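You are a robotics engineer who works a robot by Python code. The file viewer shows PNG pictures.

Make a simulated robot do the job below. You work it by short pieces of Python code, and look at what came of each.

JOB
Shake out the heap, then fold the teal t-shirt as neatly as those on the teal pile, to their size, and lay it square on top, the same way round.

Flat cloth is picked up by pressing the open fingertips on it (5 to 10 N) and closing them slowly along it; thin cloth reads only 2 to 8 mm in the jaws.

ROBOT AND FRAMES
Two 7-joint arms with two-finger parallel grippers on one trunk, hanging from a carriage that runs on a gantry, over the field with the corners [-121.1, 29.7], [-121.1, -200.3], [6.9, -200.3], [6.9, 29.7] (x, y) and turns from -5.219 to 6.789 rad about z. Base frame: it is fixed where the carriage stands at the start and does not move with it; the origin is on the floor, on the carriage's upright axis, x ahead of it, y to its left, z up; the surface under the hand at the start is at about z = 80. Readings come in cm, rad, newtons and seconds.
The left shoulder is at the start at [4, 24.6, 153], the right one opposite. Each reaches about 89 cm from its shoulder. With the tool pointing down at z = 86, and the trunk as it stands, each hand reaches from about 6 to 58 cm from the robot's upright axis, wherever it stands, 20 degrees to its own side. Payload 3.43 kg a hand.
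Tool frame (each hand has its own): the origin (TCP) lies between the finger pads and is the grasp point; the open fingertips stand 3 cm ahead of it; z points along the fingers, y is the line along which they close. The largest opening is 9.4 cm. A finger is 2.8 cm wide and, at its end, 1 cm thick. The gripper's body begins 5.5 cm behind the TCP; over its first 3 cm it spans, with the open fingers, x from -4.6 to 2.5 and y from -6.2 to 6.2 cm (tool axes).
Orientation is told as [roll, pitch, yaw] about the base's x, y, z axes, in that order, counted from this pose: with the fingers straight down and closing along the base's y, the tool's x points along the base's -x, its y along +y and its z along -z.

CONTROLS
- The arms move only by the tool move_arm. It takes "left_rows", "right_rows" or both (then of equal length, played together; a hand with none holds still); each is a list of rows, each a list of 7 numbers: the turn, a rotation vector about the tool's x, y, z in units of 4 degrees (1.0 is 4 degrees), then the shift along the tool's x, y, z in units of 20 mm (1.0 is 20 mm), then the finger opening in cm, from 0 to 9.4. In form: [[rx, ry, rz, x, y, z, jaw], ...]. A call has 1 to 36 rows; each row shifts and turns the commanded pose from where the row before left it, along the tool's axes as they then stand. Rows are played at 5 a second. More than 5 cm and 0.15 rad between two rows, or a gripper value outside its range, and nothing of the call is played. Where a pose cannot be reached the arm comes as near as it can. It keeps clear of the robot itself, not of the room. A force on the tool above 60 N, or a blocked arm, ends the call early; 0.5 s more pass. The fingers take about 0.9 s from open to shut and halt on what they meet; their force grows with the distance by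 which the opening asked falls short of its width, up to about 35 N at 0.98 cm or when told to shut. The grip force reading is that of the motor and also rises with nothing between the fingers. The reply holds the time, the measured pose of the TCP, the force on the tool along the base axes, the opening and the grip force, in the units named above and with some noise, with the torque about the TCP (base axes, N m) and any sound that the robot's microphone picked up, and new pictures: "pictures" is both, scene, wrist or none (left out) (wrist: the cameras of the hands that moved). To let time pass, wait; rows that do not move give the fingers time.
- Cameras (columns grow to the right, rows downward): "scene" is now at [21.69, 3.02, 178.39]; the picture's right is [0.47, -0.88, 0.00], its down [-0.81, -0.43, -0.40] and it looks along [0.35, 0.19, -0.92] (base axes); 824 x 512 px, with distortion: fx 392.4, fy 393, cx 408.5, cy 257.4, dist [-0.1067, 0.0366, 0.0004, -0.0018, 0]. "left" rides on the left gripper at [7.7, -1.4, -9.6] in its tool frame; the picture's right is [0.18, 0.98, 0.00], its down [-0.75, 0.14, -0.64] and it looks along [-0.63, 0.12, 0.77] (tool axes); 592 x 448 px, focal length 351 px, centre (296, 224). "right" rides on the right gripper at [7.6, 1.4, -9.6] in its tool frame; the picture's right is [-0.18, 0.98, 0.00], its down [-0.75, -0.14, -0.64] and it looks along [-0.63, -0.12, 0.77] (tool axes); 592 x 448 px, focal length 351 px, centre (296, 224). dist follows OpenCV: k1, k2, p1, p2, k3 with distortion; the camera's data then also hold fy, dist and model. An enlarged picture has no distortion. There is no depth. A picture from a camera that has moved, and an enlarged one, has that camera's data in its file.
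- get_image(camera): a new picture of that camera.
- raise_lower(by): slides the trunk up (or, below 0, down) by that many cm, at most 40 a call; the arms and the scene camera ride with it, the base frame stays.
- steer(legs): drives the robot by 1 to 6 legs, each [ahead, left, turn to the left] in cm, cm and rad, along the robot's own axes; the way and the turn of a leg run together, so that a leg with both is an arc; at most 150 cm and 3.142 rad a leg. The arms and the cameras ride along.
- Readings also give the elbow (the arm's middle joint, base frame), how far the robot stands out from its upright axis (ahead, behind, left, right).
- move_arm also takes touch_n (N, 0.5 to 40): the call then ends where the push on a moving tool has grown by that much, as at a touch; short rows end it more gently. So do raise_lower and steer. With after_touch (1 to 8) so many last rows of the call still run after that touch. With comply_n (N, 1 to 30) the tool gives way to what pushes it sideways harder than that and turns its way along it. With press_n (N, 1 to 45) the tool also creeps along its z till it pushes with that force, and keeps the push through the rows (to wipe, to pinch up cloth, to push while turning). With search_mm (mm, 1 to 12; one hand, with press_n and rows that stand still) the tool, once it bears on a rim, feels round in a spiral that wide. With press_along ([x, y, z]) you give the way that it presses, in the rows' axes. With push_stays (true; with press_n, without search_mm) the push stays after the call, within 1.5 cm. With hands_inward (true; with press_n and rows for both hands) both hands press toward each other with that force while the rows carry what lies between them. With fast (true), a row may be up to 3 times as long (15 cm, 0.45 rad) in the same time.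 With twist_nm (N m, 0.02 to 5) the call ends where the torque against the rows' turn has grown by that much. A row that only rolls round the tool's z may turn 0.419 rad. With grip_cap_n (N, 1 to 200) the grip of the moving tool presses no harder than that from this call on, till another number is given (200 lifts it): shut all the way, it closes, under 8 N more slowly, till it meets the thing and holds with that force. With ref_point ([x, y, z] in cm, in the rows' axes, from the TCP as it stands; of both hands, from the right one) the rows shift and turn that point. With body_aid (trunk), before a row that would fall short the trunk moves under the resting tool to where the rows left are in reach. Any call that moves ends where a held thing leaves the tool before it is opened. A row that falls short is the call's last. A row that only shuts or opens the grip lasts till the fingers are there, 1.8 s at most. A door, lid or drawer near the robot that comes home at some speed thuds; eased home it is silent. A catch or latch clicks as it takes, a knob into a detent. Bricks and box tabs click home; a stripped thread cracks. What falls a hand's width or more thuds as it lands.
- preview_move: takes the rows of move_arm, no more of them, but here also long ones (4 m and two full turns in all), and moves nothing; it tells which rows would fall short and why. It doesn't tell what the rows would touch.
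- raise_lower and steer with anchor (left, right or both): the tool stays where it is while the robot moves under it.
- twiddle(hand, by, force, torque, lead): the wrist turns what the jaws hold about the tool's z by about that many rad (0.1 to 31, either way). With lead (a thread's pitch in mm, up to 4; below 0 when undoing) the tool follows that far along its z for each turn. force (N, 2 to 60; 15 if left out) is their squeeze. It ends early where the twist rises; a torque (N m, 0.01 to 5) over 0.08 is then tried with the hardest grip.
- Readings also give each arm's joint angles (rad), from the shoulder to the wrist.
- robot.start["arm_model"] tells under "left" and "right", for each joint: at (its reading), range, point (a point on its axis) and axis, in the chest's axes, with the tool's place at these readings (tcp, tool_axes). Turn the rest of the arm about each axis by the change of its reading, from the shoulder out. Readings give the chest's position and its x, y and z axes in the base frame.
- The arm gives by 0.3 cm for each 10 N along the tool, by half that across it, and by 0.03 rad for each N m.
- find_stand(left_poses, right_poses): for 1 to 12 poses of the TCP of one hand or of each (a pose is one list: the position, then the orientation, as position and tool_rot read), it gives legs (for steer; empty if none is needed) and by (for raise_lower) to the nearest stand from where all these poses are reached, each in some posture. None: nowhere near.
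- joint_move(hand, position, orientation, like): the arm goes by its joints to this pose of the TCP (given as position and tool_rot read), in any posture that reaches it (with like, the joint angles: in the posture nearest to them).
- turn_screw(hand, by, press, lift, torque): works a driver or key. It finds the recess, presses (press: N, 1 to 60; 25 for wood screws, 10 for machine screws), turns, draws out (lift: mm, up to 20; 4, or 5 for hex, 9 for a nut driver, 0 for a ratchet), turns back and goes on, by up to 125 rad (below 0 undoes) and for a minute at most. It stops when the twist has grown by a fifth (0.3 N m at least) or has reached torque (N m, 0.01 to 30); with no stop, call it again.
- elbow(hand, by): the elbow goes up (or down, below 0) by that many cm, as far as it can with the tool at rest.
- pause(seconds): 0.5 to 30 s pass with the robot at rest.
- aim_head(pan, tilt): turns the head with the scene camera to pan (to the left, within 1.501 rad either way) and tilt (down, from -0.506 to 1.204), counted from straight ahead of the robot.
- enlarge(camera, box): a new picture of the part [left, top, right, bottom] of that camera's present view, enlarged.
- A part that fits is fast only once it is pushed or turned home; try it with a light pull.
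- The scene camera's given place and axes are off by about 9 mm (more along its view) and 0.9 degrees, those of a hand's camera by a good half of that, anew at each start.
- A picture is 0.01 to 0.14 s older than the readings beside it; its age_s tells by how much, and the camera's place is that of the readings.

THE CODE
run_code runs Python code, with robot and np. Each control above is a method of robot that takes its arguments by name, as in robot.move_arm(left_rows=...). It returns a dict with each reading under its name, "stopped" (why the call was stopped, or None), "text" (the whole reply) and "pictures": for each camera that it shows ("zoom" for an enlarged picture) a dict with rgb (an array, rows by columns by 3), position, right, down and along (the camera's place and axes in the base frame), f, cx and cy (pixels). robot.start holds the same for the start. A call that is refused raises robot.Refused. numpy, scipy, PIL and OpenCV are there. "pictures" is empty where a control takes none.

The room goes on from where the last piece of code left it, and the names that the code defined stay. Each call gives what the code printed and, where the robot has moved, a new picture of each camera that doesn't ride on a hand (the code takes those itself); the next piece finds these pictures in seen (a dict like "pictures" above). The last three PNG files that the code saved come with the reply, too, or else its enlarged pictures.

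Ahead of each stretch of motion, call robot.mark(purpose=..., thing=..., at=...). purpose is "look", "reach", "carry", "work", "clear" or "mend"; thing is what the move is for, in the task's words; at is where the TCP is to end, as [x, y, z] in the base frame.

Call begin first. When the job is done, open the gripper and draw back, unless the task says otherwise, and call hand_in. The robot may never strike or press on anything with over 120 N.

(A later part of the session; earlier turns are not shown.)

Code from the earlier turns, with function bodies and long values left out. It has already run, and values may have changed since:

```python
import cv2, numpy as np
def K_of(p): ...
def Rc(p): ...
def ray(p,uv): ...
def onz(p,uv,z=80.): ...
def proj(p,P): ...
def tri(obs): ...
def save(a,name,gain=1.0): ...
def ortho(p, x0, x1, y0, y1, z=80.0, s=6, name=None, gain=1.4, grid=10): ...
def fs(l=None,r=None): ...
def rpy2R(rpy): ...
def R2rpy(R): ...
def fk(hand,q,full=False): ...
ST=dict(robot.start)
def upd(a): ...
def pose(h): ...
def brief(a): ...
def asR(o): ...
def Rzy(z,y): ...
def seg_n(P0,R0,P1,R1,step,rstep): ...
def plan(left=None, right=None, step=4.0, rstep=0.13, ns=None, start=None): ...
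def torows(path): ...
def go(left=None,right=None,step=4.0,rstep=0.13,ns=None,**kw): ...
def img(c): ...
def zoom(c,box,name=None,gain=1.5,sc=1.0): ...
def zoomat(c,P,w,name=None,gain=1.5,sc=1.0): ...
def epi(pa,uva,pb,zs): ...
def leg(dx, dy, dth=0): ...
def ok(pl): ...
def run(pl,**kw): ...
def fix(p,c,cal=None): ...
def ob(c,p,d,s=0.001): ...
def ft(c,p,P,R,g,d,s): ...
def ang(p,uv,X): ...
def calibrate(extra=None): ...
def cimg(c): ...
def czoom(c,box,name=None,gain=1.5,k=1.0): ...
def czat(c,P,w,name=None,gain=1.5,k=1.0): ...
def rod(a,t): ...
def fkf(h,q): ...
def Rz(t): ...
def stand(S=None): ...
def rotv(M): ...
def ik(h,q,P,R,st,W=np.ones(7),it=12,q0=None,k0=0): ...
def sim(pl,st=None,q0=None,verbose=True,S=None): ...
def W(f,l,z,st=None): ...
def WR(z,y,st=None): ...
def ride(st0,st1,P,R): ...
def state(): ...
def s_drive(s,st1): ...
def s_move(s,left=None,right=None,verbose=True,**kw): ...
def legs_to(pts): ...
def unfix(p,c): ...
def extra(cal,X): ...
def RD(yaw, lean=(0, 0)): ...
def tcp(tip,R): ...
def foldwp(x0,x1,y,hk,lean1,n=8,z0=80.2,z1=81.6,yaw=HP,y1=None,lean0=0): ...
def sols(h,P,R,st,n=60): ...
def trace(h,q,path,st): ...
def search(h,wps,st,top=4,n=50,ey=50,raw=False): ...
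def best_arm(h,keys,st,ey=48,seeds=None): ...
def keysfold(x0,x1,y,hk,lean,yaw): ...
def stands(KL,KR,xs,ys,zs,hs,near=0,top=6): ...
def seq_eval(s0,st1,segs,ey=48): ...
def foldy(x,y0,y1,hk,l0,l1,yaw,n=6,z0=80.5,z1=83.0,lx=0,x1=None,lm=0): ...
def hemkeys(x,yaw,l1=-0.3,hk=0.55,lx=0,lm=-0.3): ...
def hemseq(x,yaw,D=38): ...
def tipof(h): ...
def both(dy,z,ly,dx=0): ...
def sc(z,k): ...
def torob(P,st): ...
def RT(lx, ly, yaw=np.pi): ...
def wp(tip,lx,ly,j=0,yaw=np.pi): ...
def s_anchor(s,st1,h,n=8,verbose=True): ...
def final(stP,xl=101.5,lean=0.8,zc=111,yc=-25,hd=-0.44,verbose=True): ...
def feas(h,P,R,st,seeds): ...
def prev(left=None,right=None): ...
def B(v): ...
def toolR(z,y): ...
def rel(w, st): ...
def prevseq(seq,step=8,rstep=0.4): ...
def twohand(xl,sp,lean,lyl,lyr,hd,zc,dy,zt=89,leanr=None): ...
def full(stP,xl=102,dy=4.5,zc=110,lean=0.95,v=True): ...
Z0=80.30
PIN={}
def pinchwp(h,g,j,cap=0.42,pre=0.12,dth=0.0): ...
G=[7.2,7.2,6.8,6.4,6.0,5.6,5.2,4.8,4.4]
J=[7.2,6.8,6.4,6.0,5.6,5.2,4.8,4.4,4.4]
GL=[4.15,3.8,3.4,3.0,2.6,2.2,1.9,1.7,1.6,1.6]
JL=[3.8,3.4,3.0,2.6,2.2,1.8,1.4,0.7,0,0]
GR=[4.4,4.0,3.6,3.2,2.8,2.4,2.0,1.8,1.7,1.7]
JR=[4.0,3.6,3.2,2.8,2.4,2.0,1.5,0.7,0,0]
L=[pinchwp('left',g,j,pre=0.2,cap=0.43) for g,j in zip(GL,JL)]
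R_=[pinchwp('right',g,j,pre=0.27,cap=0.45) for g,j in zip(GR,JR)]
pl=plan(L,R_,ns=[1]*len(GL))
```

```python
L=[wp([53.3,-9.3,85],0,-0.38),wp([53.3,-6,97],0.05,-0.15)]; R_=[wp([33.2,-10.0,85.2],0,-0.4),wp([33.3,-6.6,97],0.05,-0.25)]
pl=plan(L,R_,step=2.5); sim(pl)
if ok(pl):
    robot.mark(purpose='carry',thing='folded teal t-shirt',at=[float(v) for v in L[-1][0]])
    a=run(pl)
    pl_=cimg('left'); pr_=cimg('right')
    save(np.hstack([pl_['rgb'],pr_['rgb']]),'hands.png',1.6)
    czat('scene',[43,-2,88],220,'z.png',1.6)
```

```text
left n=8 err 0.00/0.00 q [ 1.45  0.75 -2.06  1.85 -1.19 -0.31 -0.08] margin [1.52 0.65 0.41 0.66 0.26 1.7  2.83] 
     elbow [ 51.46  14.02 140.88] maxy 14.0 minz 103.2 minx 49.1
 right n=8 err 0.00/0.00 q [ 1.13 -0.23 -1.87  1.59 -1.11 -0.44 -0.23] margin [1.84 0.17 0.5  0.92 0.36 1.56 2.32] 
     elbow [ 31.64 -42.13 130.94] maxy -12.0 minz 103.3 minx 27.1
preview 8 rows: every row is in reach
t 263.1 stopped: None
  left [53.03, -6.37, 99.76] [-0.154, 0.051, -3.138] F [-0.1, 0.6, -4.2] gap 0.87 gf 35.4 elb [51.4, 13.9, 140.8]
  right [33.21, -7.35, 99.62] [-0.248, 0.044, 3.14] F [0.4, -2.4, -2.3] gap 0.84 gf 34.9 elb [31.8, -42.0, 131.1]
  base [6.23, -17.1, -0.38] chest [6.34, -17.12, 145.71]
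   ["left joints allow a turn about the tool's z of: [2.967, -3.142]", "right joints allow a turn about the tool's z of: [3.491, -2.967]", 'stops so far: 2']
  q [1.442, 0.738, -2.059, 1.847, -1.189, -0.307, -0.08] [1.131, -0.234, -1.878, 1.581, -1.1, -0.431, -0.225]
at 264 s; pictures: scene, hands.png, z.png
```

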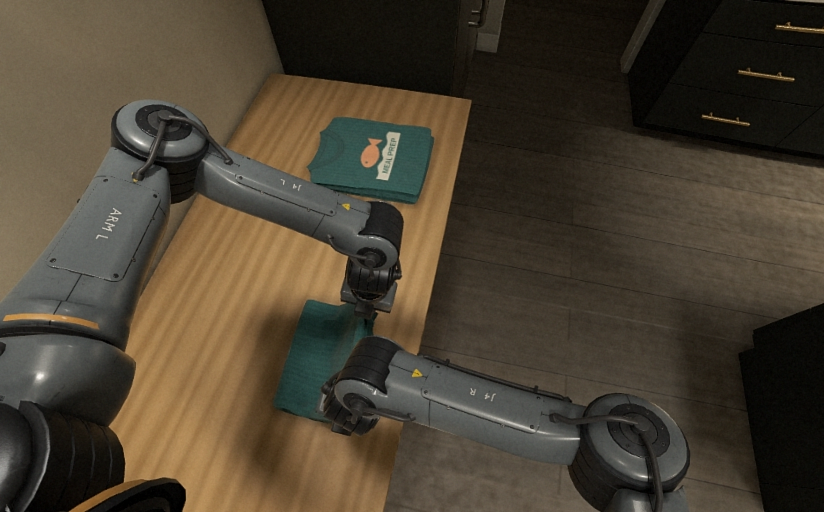

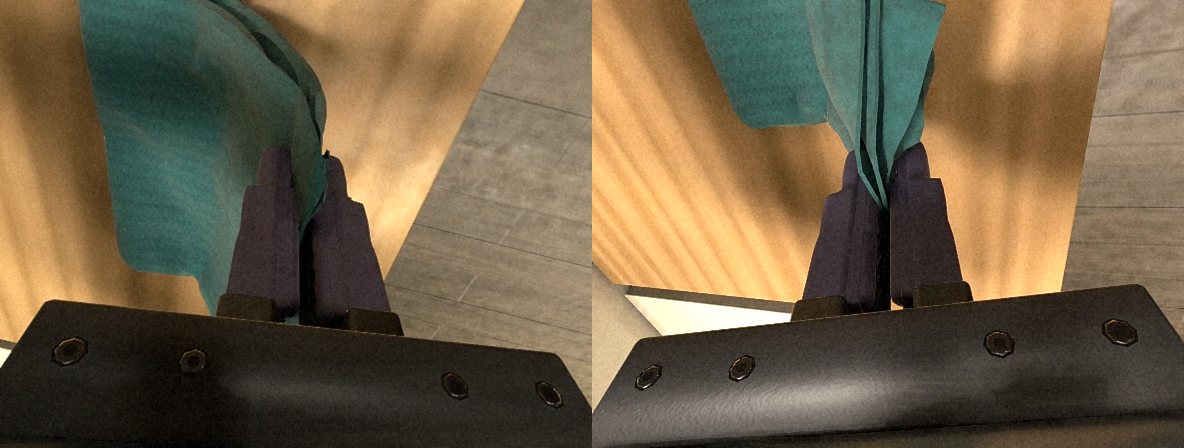

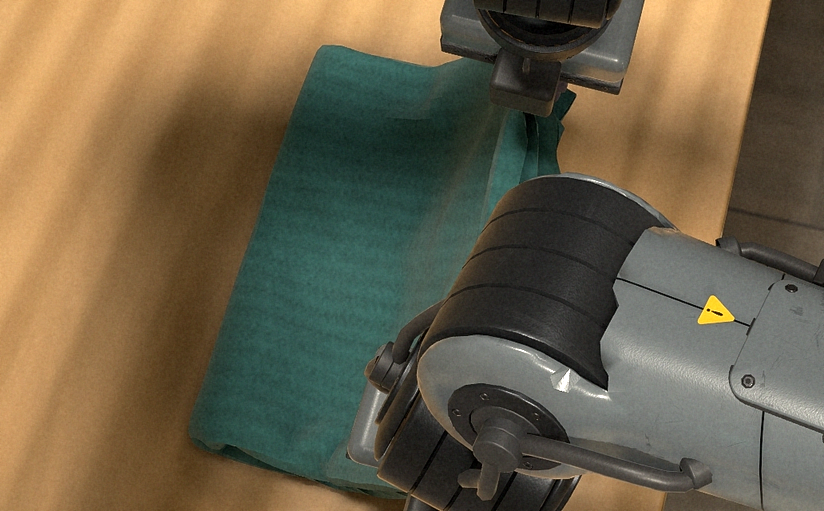

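```python
L=[wp([54,-4.5,108],0.15,0.0),wp([60,-7,116],0.35,0.05),wp([76,-14,121],0.55,0.1)]
R_=[wp([34.4,-5,108],0.15,-0.25),wp([41.1,-7.3,116],0.35,-0.25),wp([57.8,-14,121],0.55,-0.28)]
pl=plan(L,R_,step=3.0); sim(pl)
if ok(pl):
    robot.mark(purpose='carry',thing='folded teal t-shirt',at=[float(v) for v in L[-1][0]])
    a=run(pl)
    pl_=cimg('left'); pr_=cimg('right')
    save(np.hstack([pl_['rgb'],pr_['rgb']]),'hands.png',1.6)
    czat('scene',[66,-14,108],260,'z.png',1.6)
```

```text
left n=15 err 0.00/0.00 q [ 1.8   0.8  -1.87  1.69 -1.15 -0.35 -0.36] margin [1.16 1.2  0.52 0.32 0.14 1.66 2.64] 
     elbow [ 50.93  15.41 150.76] maxy 22.5 minz 121.4 minx 47.8
 right n=15 err 0.00/0.00 q [ 1.53 -0.05 -1.52  1.58 -1.14 -0.44 -0.52] margin [1.44 0.1  0.73 0.69 0.07 1.54 2.48] 
     elbow [ 33.99 -49.41 144.51] maxy -10.4 minz 120.8 minx 32.3
preview 15 rows: every row is in reach
t 267.2 stopped: None
  left [74.43, -13.67, 123.51] [0.107, 0.55, -3.136] F [-0.3, 1.4, -1.5] gap 0.87 gf 34.5 elb [50.8, 15.4, 151.3]
  right [56.19, -14.83, 123.4] [-0.286, 0.553, -3.14] F [0.3, -1.8, -3.1] gap 0.84 gf 35.2 elb [34.0, -49.4, 148.6]
  base [6.22, -17.1, -0.38] chest [6.33, -17.11, 145.62]
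   ["left joints allow a turn about the tool's z of: [2.793, -3.491]", "right joints allow a turn about the tool's z of: [3.665, -3.142]", 'stops so far: 2']
  q [1.829, 0.785, -1.906, 1.695, -1.127, -0.328, -0.353] [1.667, -0.047, -1.665, 1.618, -1.016, -0.337, -0.421]
at 268 s; pictures: scene, hands.png, z.png
```

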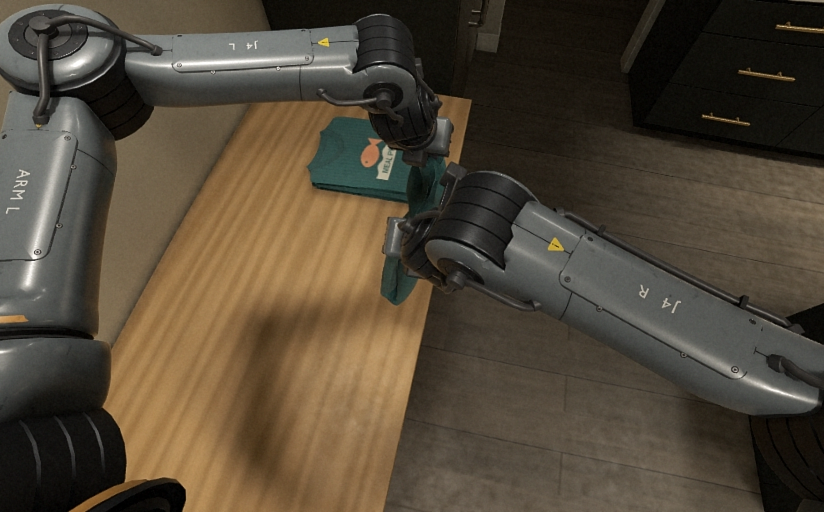

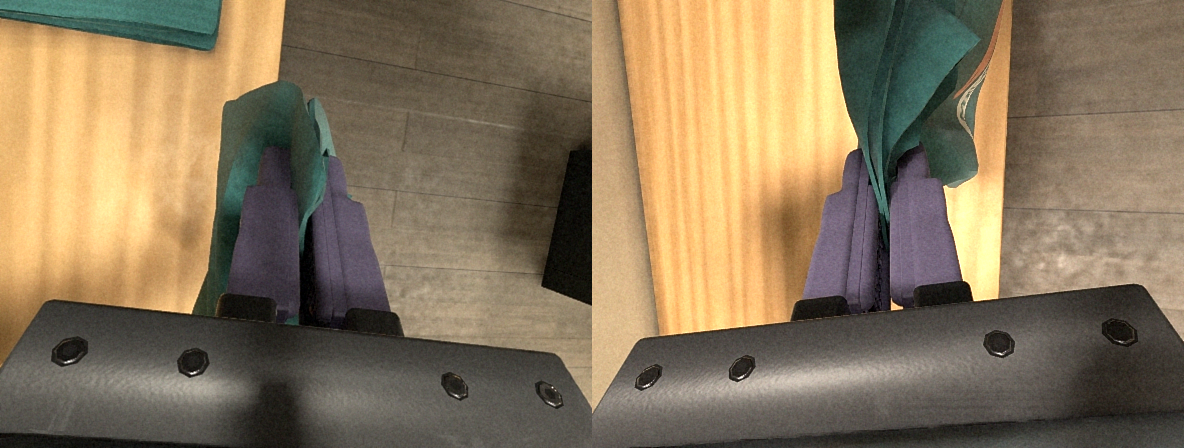

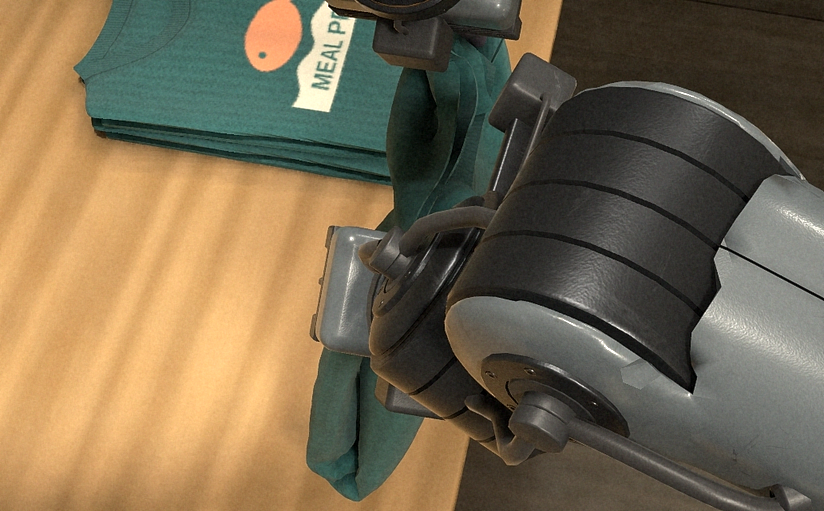

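```python
for zt in (124,128):
  for lean in (0.85,0.95):
    for xl in (100,101,102,103):
        L=[wp([xl,-22.5,zt],lean,0.15)]; R_=[wp([xl-18.0,-22.5,zt],lean,-0.3)]
        pl=plan(L,R_,step=3.0)
        a=robot.preview_move(**{h+'_rows':torows(p)[:36] for h,p in pl.items()})
        print(zt,lean,xl,' | '.join(s[:120] for s in a['text'].split('\n')))
L=[wp([101.5,-22.5,126],0.92,0.15)]; R_=[wp([83.5,-22.5,126],0.92,-0.3)]
sim(plan(L,R_,step=3.0))
# clearance: right camera against left wrist / gripper axis
for sp in (18,17):
    l=wp([101.5,-22.5,126],0.92,0.15); r=wp([101.5-sp,-22.5,126],0.92,-0.3)
    cam=r[0]+r[1]@np.array([7.6,1.4,-9.6]); print(sp,'cam in left tool frame',l[1].T@(cam-l[0]))
```

```text
124 0.85 100 every row is in reach
124 0.85 101 every row is in reach
124 0.85 102 left hand would fall short: row 10 (row 10: joint 3 at its end (1 is at the shoulder); short by 1.9 cm and 0.017 rad; no
124 0.85 103 left hand would fall short: row 10 (row 10: joint 3 at its end (1 is at the shoulder); short by 3.0 cm and 0.035 rad; no | right hand would fall short: row 10 (row 10: joint 2 at its end (1 is at the shoulder); short by 0.8 cm and 0.0 rad; no 
124 0.95 100 every row is in reach
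124 0.95 101 every row is in reach
124 0.95 102 left hand would fall short: row 10 (row 10: the arm is stretched; short by 0.7 cm and 0.017 rad; another posture of the 
124 0.95 103 left hand would fall short: row 10 (row 10: joint 3 at its end (1 is at the shoulder); short by 1.6 cm and 0.017 rad; th
128 0.85 100 every row is in reach
128 0.85 101 every row is in reach
128 0.85 102 left hand would fall short: row 10 (row 10: joint 3 at its end (1 is at the shoulder); short by 1.8 cm and 0.017 rad; no
128 0.85 103 left hand would fall short: row 10 (row 10: joint 3 at its end (1 is at the shoulder); short by 2.9 cm and 0.035 rad; no | right hand would fall short: row 10 (row 10: joint 2 at its end (1 is at the shoulder); short by 0.6 cm and 0.0 rad; no 
128 0.95 100 every row is in reach
128 0.95 101 every row is in reach
128 0.95 102 every row is in reach
128 0.95 103 left hand would fall short: row 10 (row 10: joint 3 at its end (1 is at the shoulder); short by 1.2 cm and 0.017 rad; th
 left n=9 err 0.00/0.00 q [ 1.59  0.05 -2.55  0.19 -0.48  0.29 -0.46] margin [1.15 0.45 0.02 0.16 0.39 1.67 2.17] 
     elbow [ 50.64  -8.52 143.58] maxy 14.1 minz 139.1 minx 50.6
 right n=9 err 0.00/0.00 q [ 1.61 -0.26 -1.82  0.65 -0.51 -0.01 -1.06] margin [1.3  0.14 0.74 0.62 0.5  1.68 1.94] 
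     elbow [ 34.92 -42.53 146.1 ] maxy -21.2 minz 138.7 minx 33.8
18 cam in left tool frame [ -3.3    8.84 -21.91]
17 cam in left tool frame [ -2.7    8.72 -21.12]
at 268 s; pictures: scene
```

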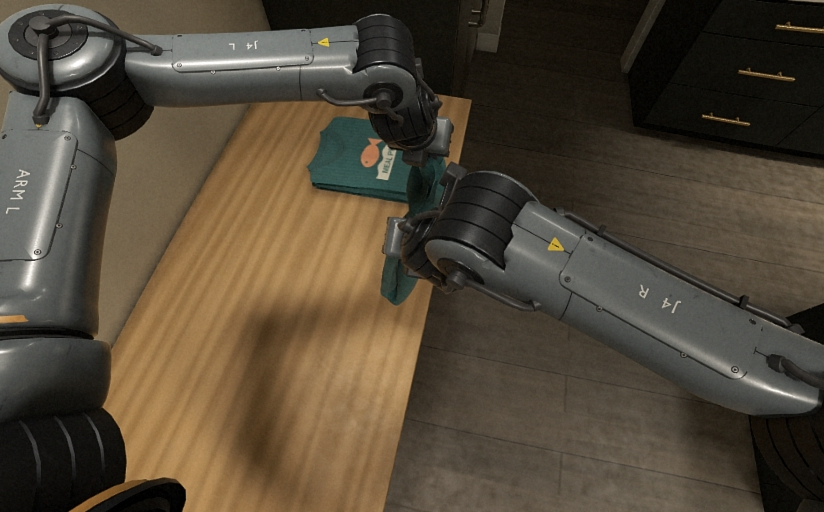

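```python
L=[wp([90,-20,124.5],0.8,0.14),wp([100.5,-23,126],0.95,0.15)]; R_=[wp([72.1,-20,124.5],0.8,-0.3),wp([82.6,-23,126],0.95,-0.3)]
pl=plan(L,R_,step=2.5,ns=[6,7]); sim(pl)
if ok(pl):
    robot.mark(purpose='carry',thing='folded teal t-shirt',at=[float(v) for v in L[-1][0]])
    a=run(pl)
    pl_=cimg('left'); pr_=cimg('right')
    save(np.hstack([pl_['rgb'],pr_['rgb']]),'hands.png',1.6)
    czat('scene',[88,-23,112],260,'z.png',1.6)
```

```text
left n=13 err 0.00/0.00 q [ 1.62  0.2  -2.    0.45 -0.6  -0.12 -0.87] margin [1.14 0.6  0.57 0.42 0.38 1.64 2.13] 
     elbow [ 52.04  -4.52 146.03] maxy 14.3 minz 138.6 minx 51.2
 right n=13 err 0.00/0.00 q [ 1.61 -0.18 -1.82  0.8  -0.47 -0.09 -1.05] margin [1.3  0.22 0.75 0.77 0.5  1.67 1.95] 
     elbow [ 34.73 -45.21 146.29] maxy -21.3 minz 138.2 minx 33.5
preview 13 rows: every row is in reach
t 271.6 stopped: None
  left [98.1, -22.69, 127.7] [0.145, 0.955, 3.135] F [-1.1, 0.7, -0.6] gap 0.87 gf 34.8 elb [51.9, -4.8, 145.9]
  right [80.43, -24.01, 127.68] [-0.295, 0.953, 3.14] F [2.4, 0.4, -3.0] gap 0.84 gf 34.7 elb [34.9, -45.5, 146.2]
  base [6.22, -17.1, -0.38] chest [6.34, -17.11, 145.62]
   ["left joints allow a turn about the tool's z of: [2.618, -4.538]", "right joints allow a turn about the tool's z of: [4.887, -0.349]", 'stops so far: 2']
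  q [1.614, 0.188, -1.984, 0.435, -0.599, -0.119, -0.892] [1.609, -0.168, -1.799, 0.813, -0.482, -0.106, -1.065]
at 273 s; pictures: scene, hands.png, z.png
```

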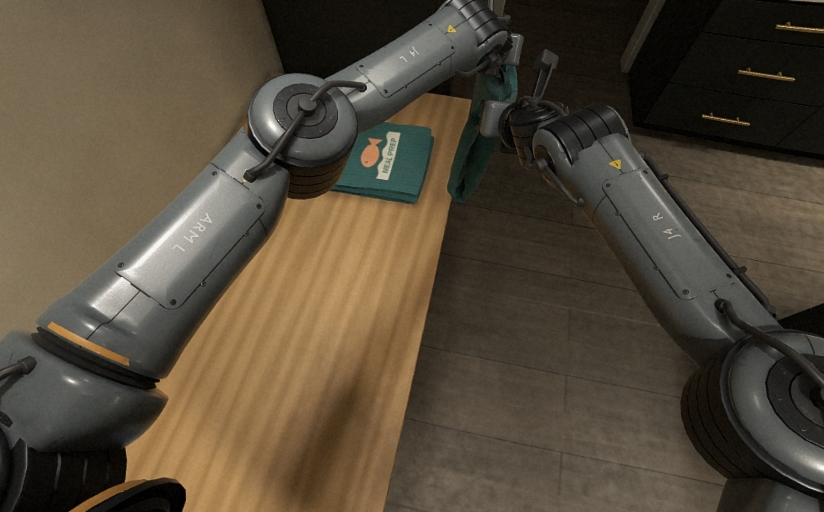

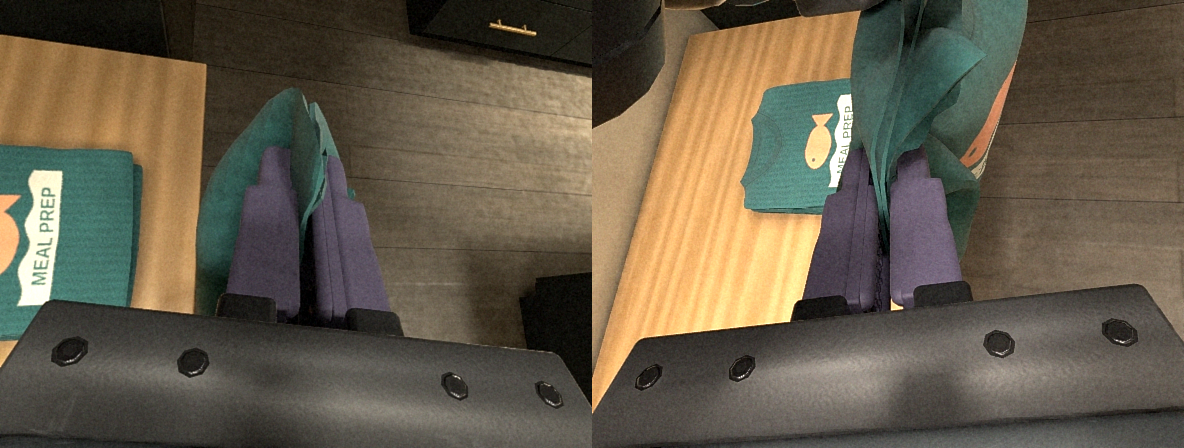

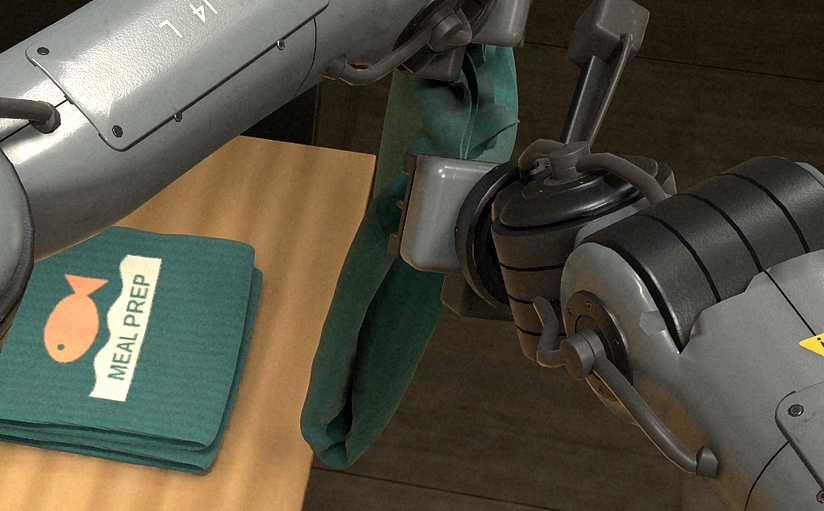

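```python
z=czat('scene',[84,-21,102],150,'z.png',1.8)
print(z['position'])
p=cimg('scene')
for x in (77,80,85,90):
    a=proj(z,np.array([[x,y,98.] for y in(-17.3,-20,-23,-26)])); print(x,a.round(0).tolist())
print(ST['right_wrist_torque'],ST['left_wrist_torque'])
```

```text
[ 27.31 -21.07 173.6 ]
77 [[302.0, 474.0], [364.0, 485.0], [434.0, 498.0], [504.0, 511.0]]
80 [[314.0, 417.0], [375.0, 428.0], [444.0, 441.0], [513.0, 453.0]]
85 [[334.0, 327.0], [394.0, 337.0], [461.0, 349.0], [528.0, 360.0]]
90 [[353.0, 240.0], [411.0, 250.0], [477.0, 261.0], [543.0, 272.0]]
[-0.16, -0.18, -0.27] [-0.28, 0.09, -0.25]
at 273 s; pictures: z.png
```

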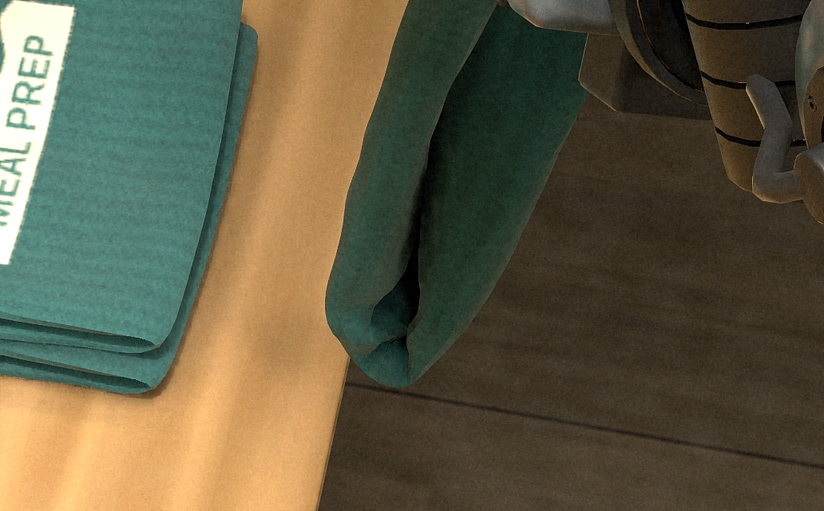

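```python
robot.mark(purpose='carry',thing='folded teal t-shirt',at=[98.3,-25.5,93.7])
a=robot.steer(legs=legs_to([(6.5,-19.6,-0.38)])); brief(a)
a=robot.raise_lower(by=-34); brief(a)
pl_=cimg('left'); pr_=cimg('right')
save(np.hstack([pl_['rgb'],pr_['rgb']]),'hands.png',1.6)
czat('scene',[88,-23,85],260,'z.png',1.6)
```

```text
t 273.6 stopped: None
  left [98.34, -25.19, 127.69] [0.145, 0.955, 3.135] F [-3.0, -0.6, -0.9] gap 0.87 gf 34.9 elb [52.1, -7.3, 145.9]
  right [80.61, -26.44, 127.65] [-0.297, 0.953, 3.14] F [2.5, 0.7, -1.6] gap 0.84 gf 34.7 elb [35.1, -48.0, 146.2]
  base [6.71, -19.76, -0.378] chest [6.57, -19.63, 145.62]
   ['stops so far: 2']
t 278.3 stopped: None
  left [98.31, -25.22, 93.8] [0.143, 0.955, 3.135] F [-1.1, -1.5, -0.2] gap 0.87 gf 34.6 elb [52.1, -7.2, 112.0]
  right [80.69, -26.47, 93.69] [-0.298, 0.953, 3.138] F [0.8, -0.8, -2.5] gap 0.84 gf 35.4 elb [35.1, -47.9, 112.2]
  base [6.72, -19.78, -0.378] chest [6.58, -19.64, 111.64]
   ['stops so far: 2']
at 279 s; pictures: scene, hands.png, z.png
```

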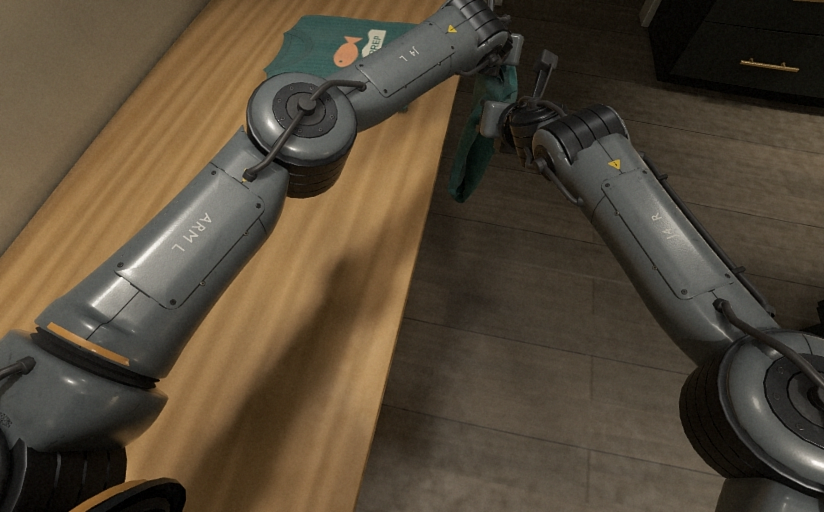

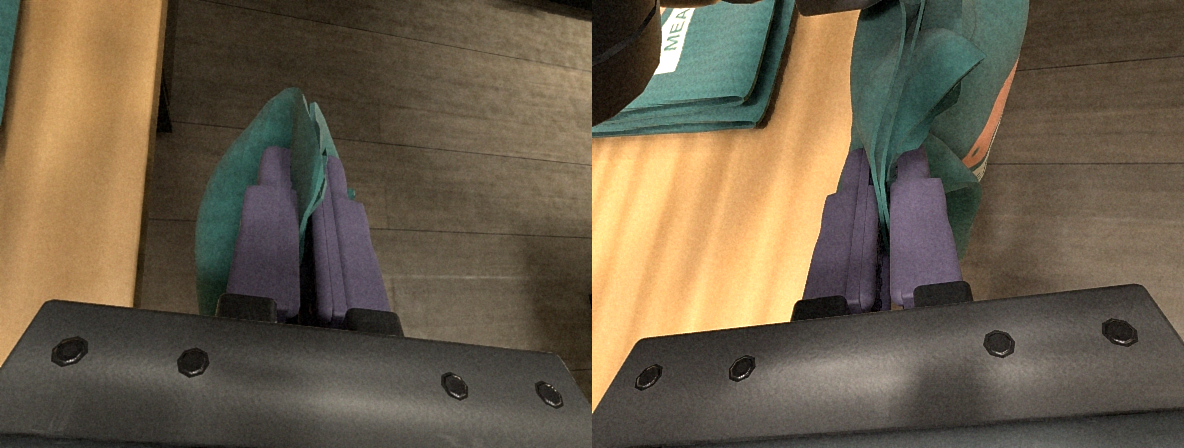

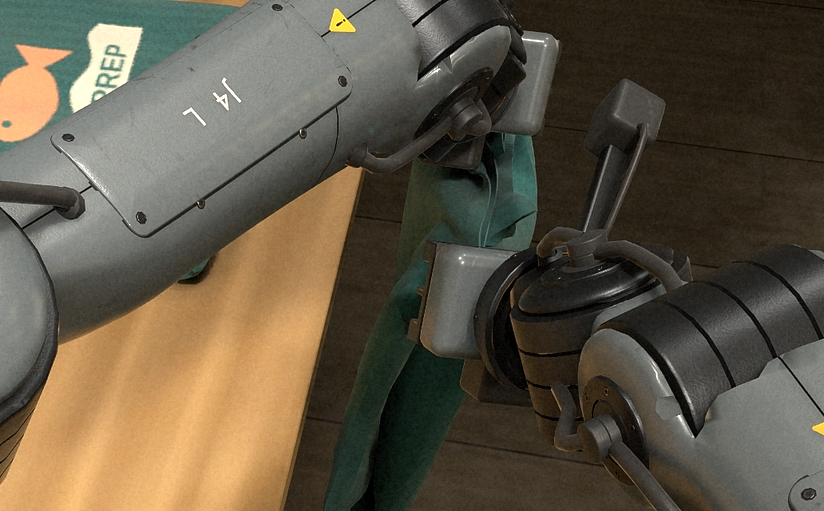

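```python
robot.mark(purpose='carry',thing='folded teal t-shirt',at=[98.3,1.5,93.8])
x,y,th=ST['robot x, y, heading']
a=robot.steer(legs=legs_to([(6.6,y+26.5,-0.378)])); brief(a)
print(tipof('left'),tipof('right'))
pl_=cimg('left'); pr_=cimg('right')
save(np.hstack([pl_['rgb'],pr_['rgb']]),'hands.png',1.6)
czat('scene',[90,-5,85],260,'z.png',1.6)
```

```text
t 281.6 stopped: None
  left [98.34, 2.12, 93.74] [0.145, 0.955, 3.14] F [-2.4, -0.4, -0.2] gap 0.87 gf 34.7 elb [52.1, 20.1, 112.0]
  right [80.73, 0.83, 93.63] [-0.297, 0.953, -3.14] F [4.1, 1.3, -2.0] gap 0.84 gf 34.8 elb [35.2, -20.8, 112.2]
  base [6.6, 7.55, -0.369] chest [6.61, 7.38, 111.65]
   ['stops so far: 2']
[100.68   1.7   92.08] [82.99  1.68 92.02]
at 282 s; pictures: scene, hands.png, z.png
```

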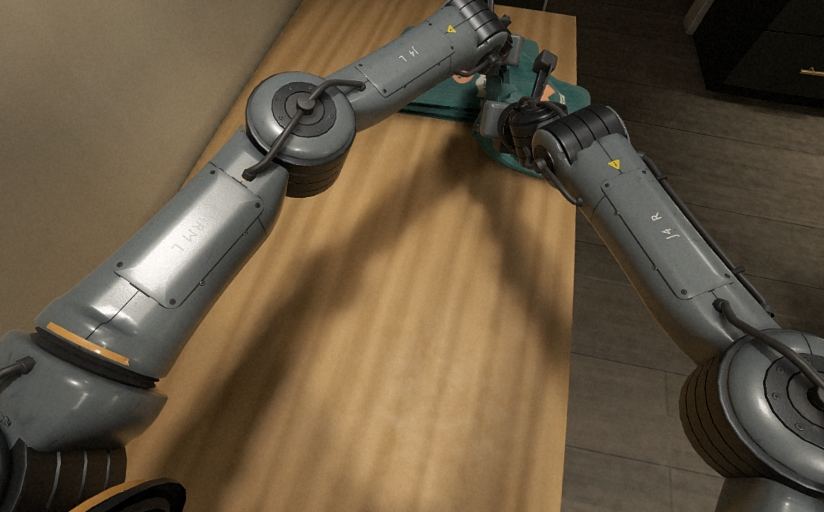

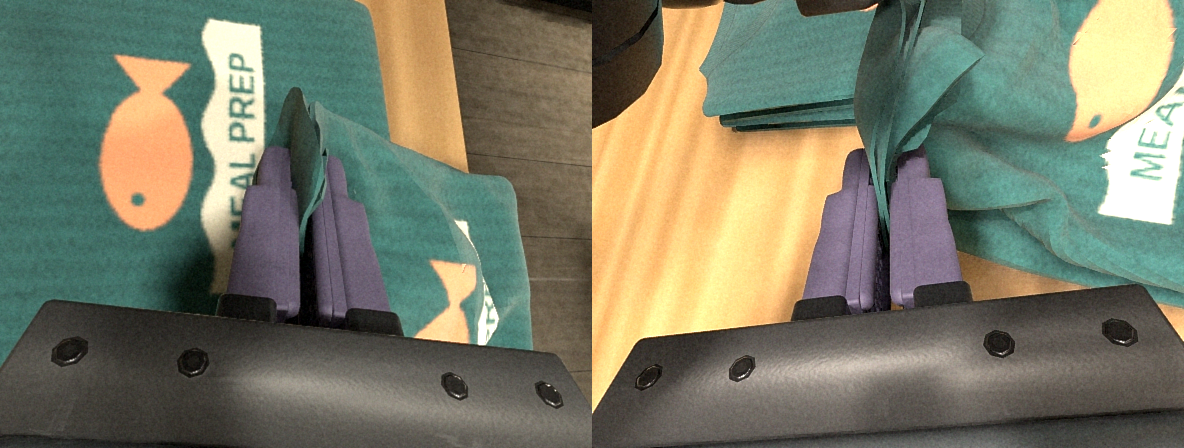

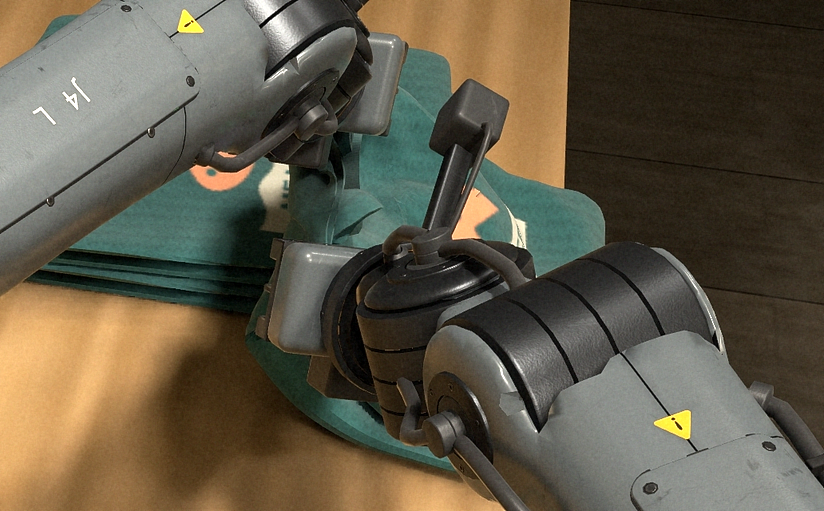

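```python
L=[wp([100.8,5.3,87.3],0.97,0.15)]; R_=[wp([81.2,5.5,83.0],0.72,-0.3)]
pl=plan(L,R_,ns=[7]); sim(pl)
cam=R_[0][0]+R_[0][1]@np.array([7.6,1.4,-9.6]); print('cam in left tool frame',L[0][1].T@(cam-L[0][0]))
if ok(pl):
    robot.mark(purpose='carry',thing='folded teal t-shirt',at=[float(v) for v in L[-1][0]])
    a=run(pl)
    pl_=cimg('left'); pr_=cimg('right')
    save(np.hstack([pl_['rgb'],pr_['rgb']]),'hands.png',1.4)
    czat('scene',[90,-3,83],260,'z.png',1.6)
```

```text
left n=7 err 0.00/0.00 q [ 1.57  0.32 -2.01  0.6  -0.49 -0.19 -0.87] margin [1.35 0.61 0.55 0.44 0.88 1.82 2.13] 
     elbow [ 52.89  24.25 110.28] maxy 24.2 minz 99.5 minx 52.2
 right n=7 err 2.72/0.06 q [ 1.49 -0.4  -1.88  0.42 -0.66  0.14 -1.06] margin [1.37 0.   0.56 0.38 0.8  1.85 1.94] 
     elbow [ 35.05 -12.87 108.15] maxy -1.5 minz 97.9 minx 35.1
cam in left tool frame [ -4.41   8.22 -19.15]
preview 7 rows: right hand would fall short: row 7 (row 7: joint 2 at its end (1 is at the shoulder); short by 1.1 cm and 0.035 rad; no clear posture reaches the last pose from here; with body_aid the robot looks for a place from which the rows are in reach)
at 282 s; pictures: scene
```

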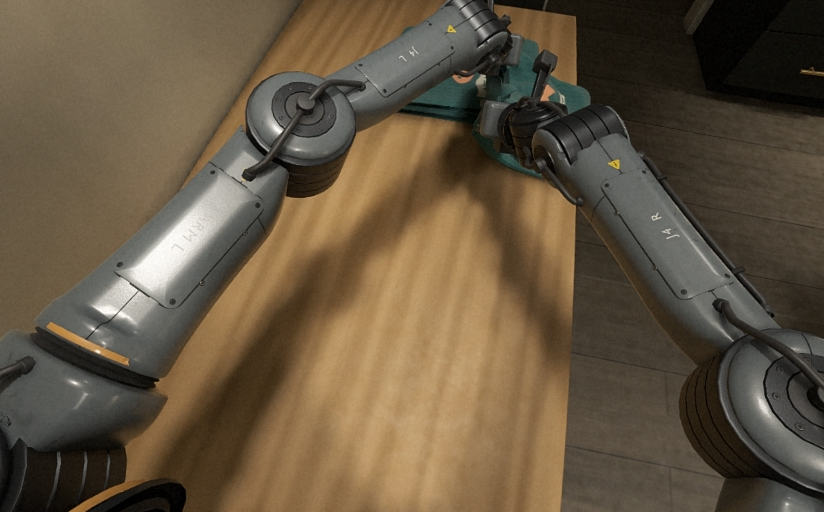

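```python
for lean,lyr in ((0.82,-0.3),(0.9,-0.3),(0.82,-0.45),(0.9,-0.45)):
  for xl in (101,101.8):
    xr=xl-19.6
    L=[wp([xl,5,87.3],0.97,0.15)]; R_=[wp([xr,5,83.0],lean,lyr)]
    t1=prev(L,R_)
    t2=prev(L*3,R_+[wp([xr,7,83.0],lean,lyr,4.5),wp([xr-1.5,11,84.5],lean,lyr-0.1,4.5)])
    print(lean,lyr,xl,t1[:110],'||',t2[:110])
```

```text
0.82 -0.3 101 every row is in reach || every row is in reach
0.82 -0.3 101.8 every row is in reach || right hand would fall short: row 2 (row 2: joint 2 at its end (1 is at the shoulder); short by 1.1 cm and 0.0 
0.9 -0.3 101 every row is in reach || every row is in reach
0.9 -0.3 101.8 every row is in reach || every row is in reach
0.82 -0.45 101 every row is in reach || every row is in reach
0.82 -0.45 101.8 every row is in reach || every row is in reach
0.9 -0.45 101 every row is in reach || every row is in reach
0.9 -0.45 101.8 every row is in reach || every row is in reach
at 282 s; pictures: scene
```

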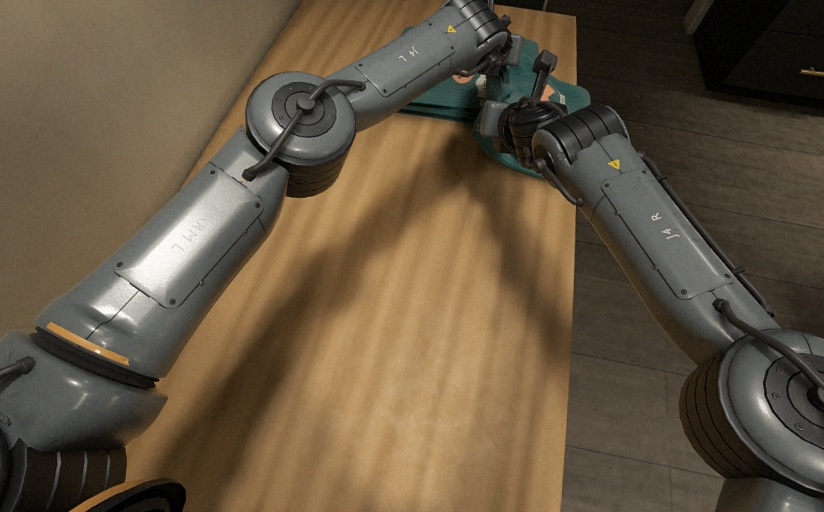

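```python
L=[wp([101.3,5,87.3],0.97,0.15)]; R_=[wp([81.7,5,83.2],0.88,-0.28)]
pl=plan(L,R_,ns=[7]); sim(pl)
if ok(pl):
    robot.mark(purpose='carry',thing='folded teal t-shirt',at=[float(v) for v in L[-1][0]])
    a=run(pl)
    pl_=cimg('left'); pr_=cimg('right')
    save(np.hstack([pl_['rgb'],pr_['rgb']]),'hands.png',1.3)
    czat('scene',[90,-3,83],260,'z.png',1.6)
```

```text
left n=7 err 0.00/0.00 q [ 1.55  0.27 -2.01  0.51 -0.48 -0.15 -0.88] margin [1.36 0.6  0.55 0.42 0.89 1.86 2.12] 
     elbow [ 52.64  22.85 109.7 ] maxy 22.9 minz 99.5 minx 52.2
 right n=7 err 0.00/0.00 q [ 1.47 -0.3  -1.86  0.65 -0.46 -0.11 -1.08] margin [1.38 0.1  0.71 0.61 0.99 1.89 1.93] 
     elbow [ 35.24 -16.34 107.6 ] maxy -1.1 minz 96.6 minx 35.2
preview 7 rows: every row is in reach
t 283.5 stopped: None
  left [98.87, 5.38, 89.0] [0.154, 0.972, -3.14] F [-5.0, -0.3, 1.0] gap 0.87 gf 35.4 elb [52.8, 23.3, 109.9]
  right [79.69, 4.15, 84.97] [-0.283, 0.885, -3.142] F [4.1, -1.0, 0.8] gap 0.84 gf 34.9 elb [35.2, -16.2, 107.5]
  base [6.6, 7.56, -0.369] chest [6.65, 7.38, 111.66]
   ["left joints allow a turn about the tool's z of: [2.618, -6.283]", "right joints allow a turn about the tool's z of: [3.142, -2.443]", 'stops so far: 2']
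  q [1.557, 0.29, -2.007, 0.541, -0.482, -0.166, -0.887] [1.464, -0.302, -1.854, 0.639, -0.45, -0.105, -1.087]
at 284 s; pictures: scene, hands.png, z.png
```

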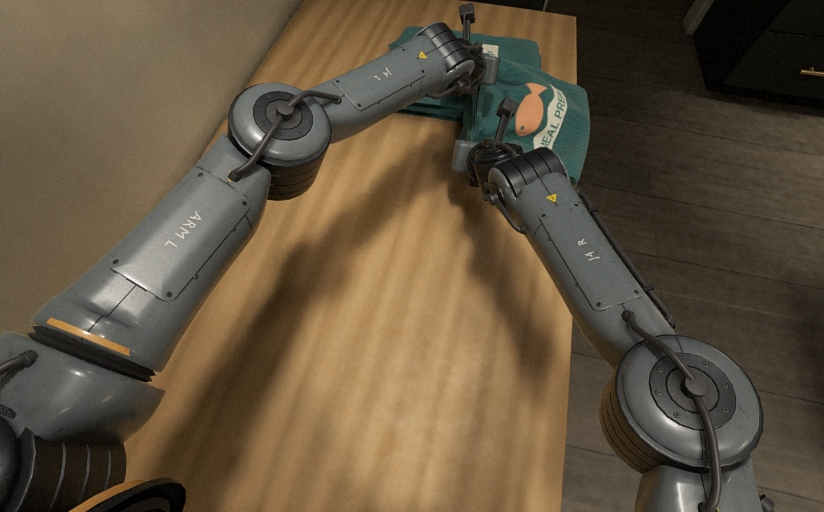

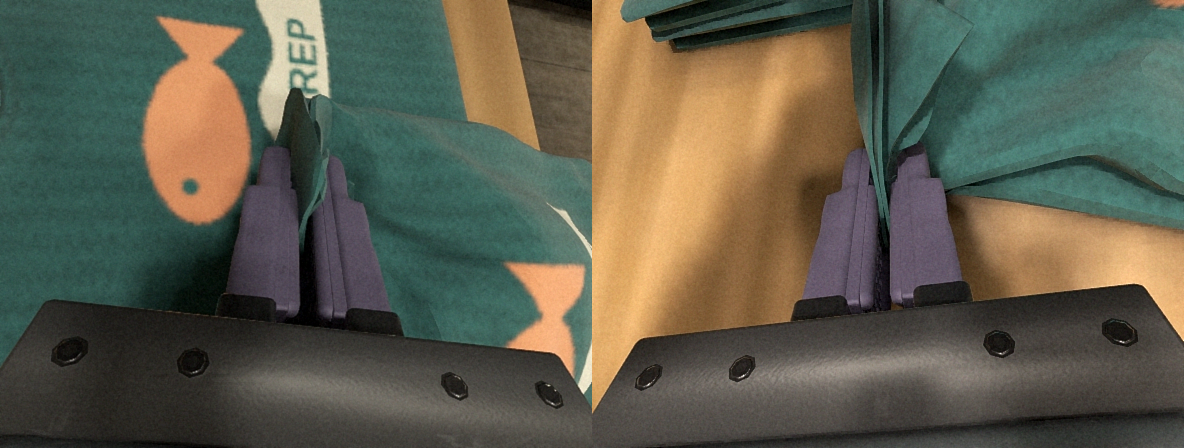

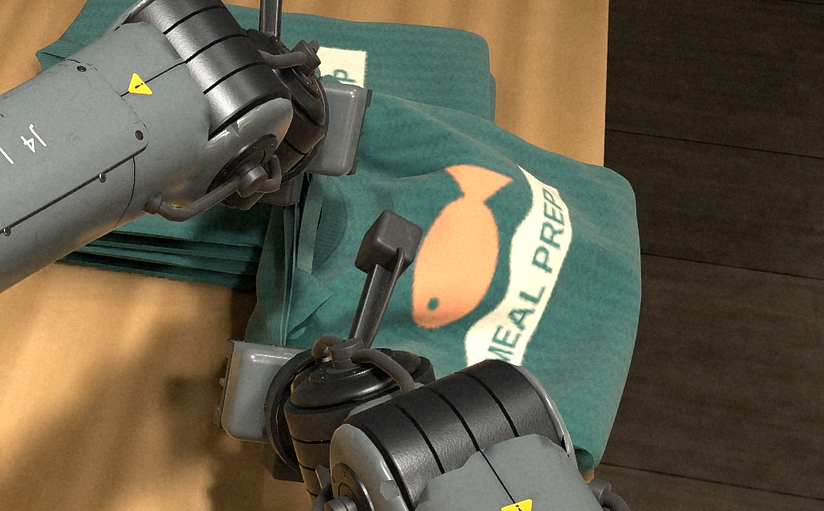

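```python
R_=[wp([81.9,5.6,83.3],0.88,-0.28,1.8),wp([81.9,7.2,83.4],0.88,-0.28,4.6),wp([81.6,11.5,83.7],0.9,-0.33,4.6),wp([79.5,13,87],0.9,-0.38,4.6),wp([60,0,98],0.6,-0.3,3)]
pl=plan(None,R_,ns=[2,4,4,2,8]); sim(pl)
s=s_move(state(),right=R_,verbose=False)
for st1 in [(6.7,8,111.65,-1.2),(6.7,12,111.65,-1.3)]:
    s2=s_anchor(s,st1,'left'); print(s2['p']['right'][0]); s3=s_move(s2,left=[wp([115,19.7,87],0.9,0.1)])
if ok(pl):
    robot.mark(purpose='clear',thing='near shoulder of the folded teal t-shirt',at=[float(v) for v in R_[-1][0]])
    a=run(pl)
    pl_=cimg('left'); pr_=cimg('right')
    save(np.hstack([pl_['rgb'],pr_['rgb']]),'hands.png',1.3)
    z=czat('scene',[92,-2,83],220,'z.png',1.6)
```

```text
right n=20 err 1.84/0.03 q [ 1.45  0.15 -1.08  1.66 -1.47 -0.43 -0.69] margin [1.5  0.   0.71 0.45 0.   1.44 1.32] 
     elbow [ 32.2  -31.47 109.06] maxy 4.9 minz 96.4 minx 32.2
 anchor err 0.00 [ 1.95  1.93 -2.01  1.54 -0.55 -0.61 -1.18] margin [1.02 0.64 0.44 0.78 0.91 1.4  1.82] elbow [ 58.72  32.5  107.02] minz 107.0
[ 35.53 -35.8  100.28]
 left n=6 err 0.00/0.00 q [ 1.9   1.58 -2.31  0.58 -0.43  0.13 -1.16] margin [1.01 0.65 0.26 0.54 0.92 1.47 1.67] 
     elbow [ 63.6   23.15 110.28] maxy 32.3 minz 99.7 minx 58.9
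 anchor err 0.00 [ 1.95  2.01 -1.97  1.55 -0.57 -0.65 -1.19] margin [1.02 0.56 0.45 0.79 0.89 1.36 1.82] elbow [ 59.45  33.34 106.21] minz 106.2
[ 31.01 -34.46 100.28]
 left n=6 err 0.00/0.00 q [ 1.98  1.72 -2.14  0.61 -0.53 -0.01 -1.36] margin [0.99 0.56 0.42 0.58 0.9  1.43 1.61] 
     elbow [ 63.73  25.3  109.13] maxy 33.2 minz 99.7 minx 59.6
preview 20 rows: right hand would fall short: row 10 (row 10: joint 2 at its end (1 is at the shoulder); short by 1.2 cm and 0.017 rad; another posture of the arm reaches the last pose; with body_aid the robot looks for a place from which the rows are in reach)
at 284 s; pictures: scene
```

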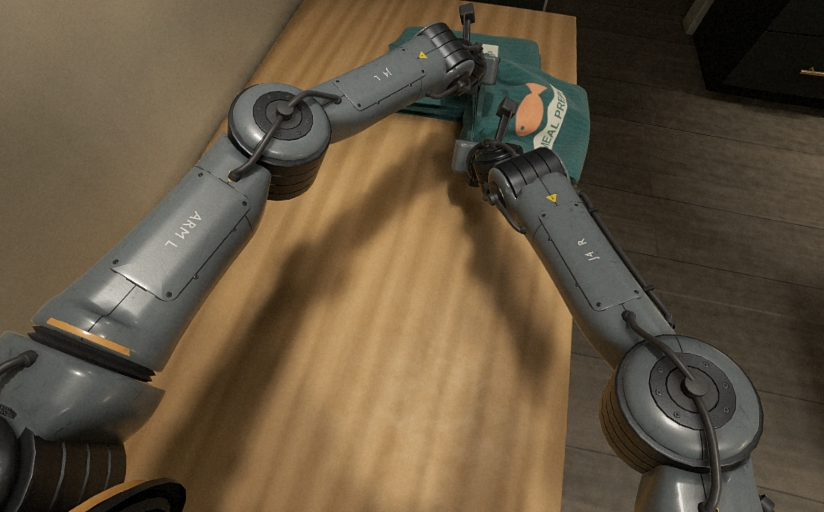

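```python
R_=[wp([81.9,5.6,83.3],0.89,-0.3,1.8),wp([81.9,7.2,83.5],0.91,-0.35,4.6),wp([81.6,11.5,83.9],0.95,-0.5,4.6),wp([79.5,13,87],0.95,-0.53,4.6),wp([62,-2,96],0.85,-0.35,3)]
pl=plan(None,R_,ns=[2,4,4,2,8]); sim(pl)
if ok(pl):
    robot.mark(purpose='clear',thing='near shoulder of the folded teal t-shirt',at=[float(v) for v in R_[-1][0]])
    a=run(pl)
    pl_=cimg('left'); pr_=cimg('right')
    save(np.hstack([pl_['rgb'],pr_['rgb']]),'hands.png',1.3)
    z=czat('scene',[92,-2,83],220,'z.png',1.6)
```

```text
right n=20 err 0.00/0.00 q [ 1.74  0.38 -1.66  1.87 -0.76 -0.4  -0.72] margin [1.23 0.03 0.71 0.49 0.7  1.61 1.84] 
     elbow [ 28.02 -37.73 116.77] maxy 1.9 minz 95.1 minx 28.0
preview 20 rows: every row is in reach
t 288.4 stopped: None
  left [98.91, 5.54, 88.96] [0.155, 0.974, -3.138] F [0.1, -0.4, 0.4] gap 0.87 gf 35.1 elb [52.8, 23.4, 109.8]
  right [59.91, -2.79, 97.96] [-0.349, 0.843, -3.142] F [1.3, -1.0, -3.0] gap 3.16 gf 0.1 elb [28.1, -37.5, 116.9]
  base [6.6, 7.57, -0.369] chest [6.64, 7.43, 111.64]
   ["right joints allow a turn about the tool's z of: [4.189, -2.793]", 'stops so far: 2']
  q [1.555, 0.291, -2.007, 0.543, -0.478, -0.168, -0.885] [1.74, 0.374, -1.651, 1.861, -0.778, -0.393, -0.712]
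at 288 s; pictures: scene, hands.png, z.png
```

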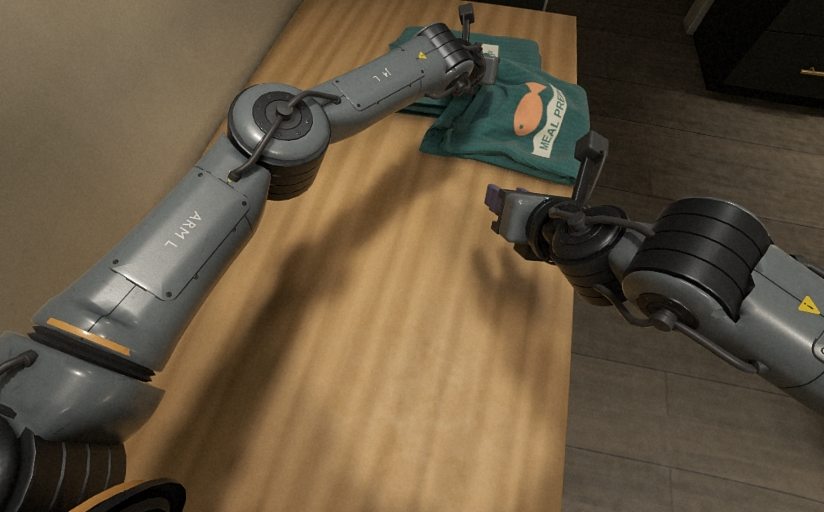

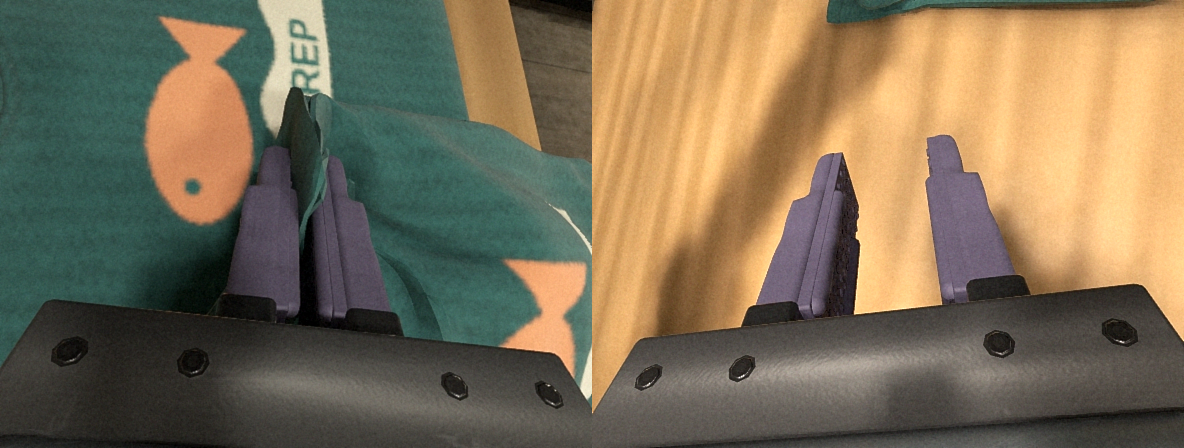

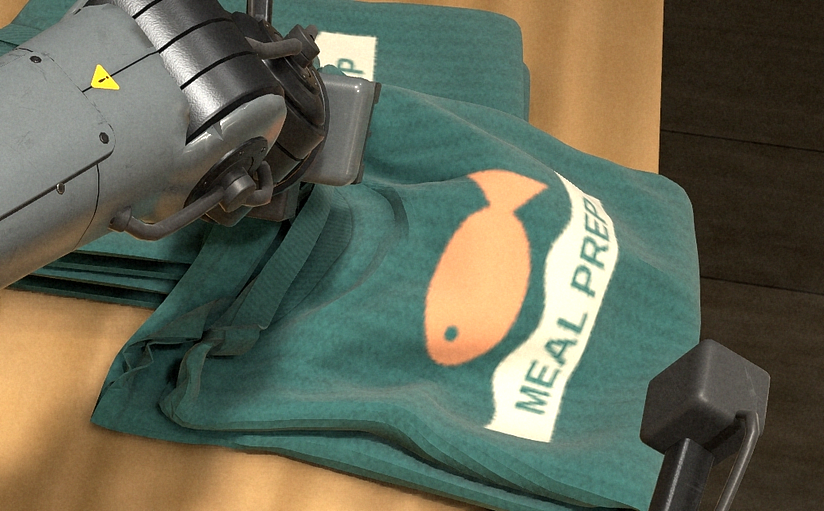

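```python
z=czat('scene',[84,6,82],70,'z.png',1.7)
z2=czat('scene',[92,-2,83],260,None,1.6)
ortho(z2,70,125,-26,32,82,14,'or.png',1.5,5)
```

```text
at 288 s; pictures: z.png, or.png
```

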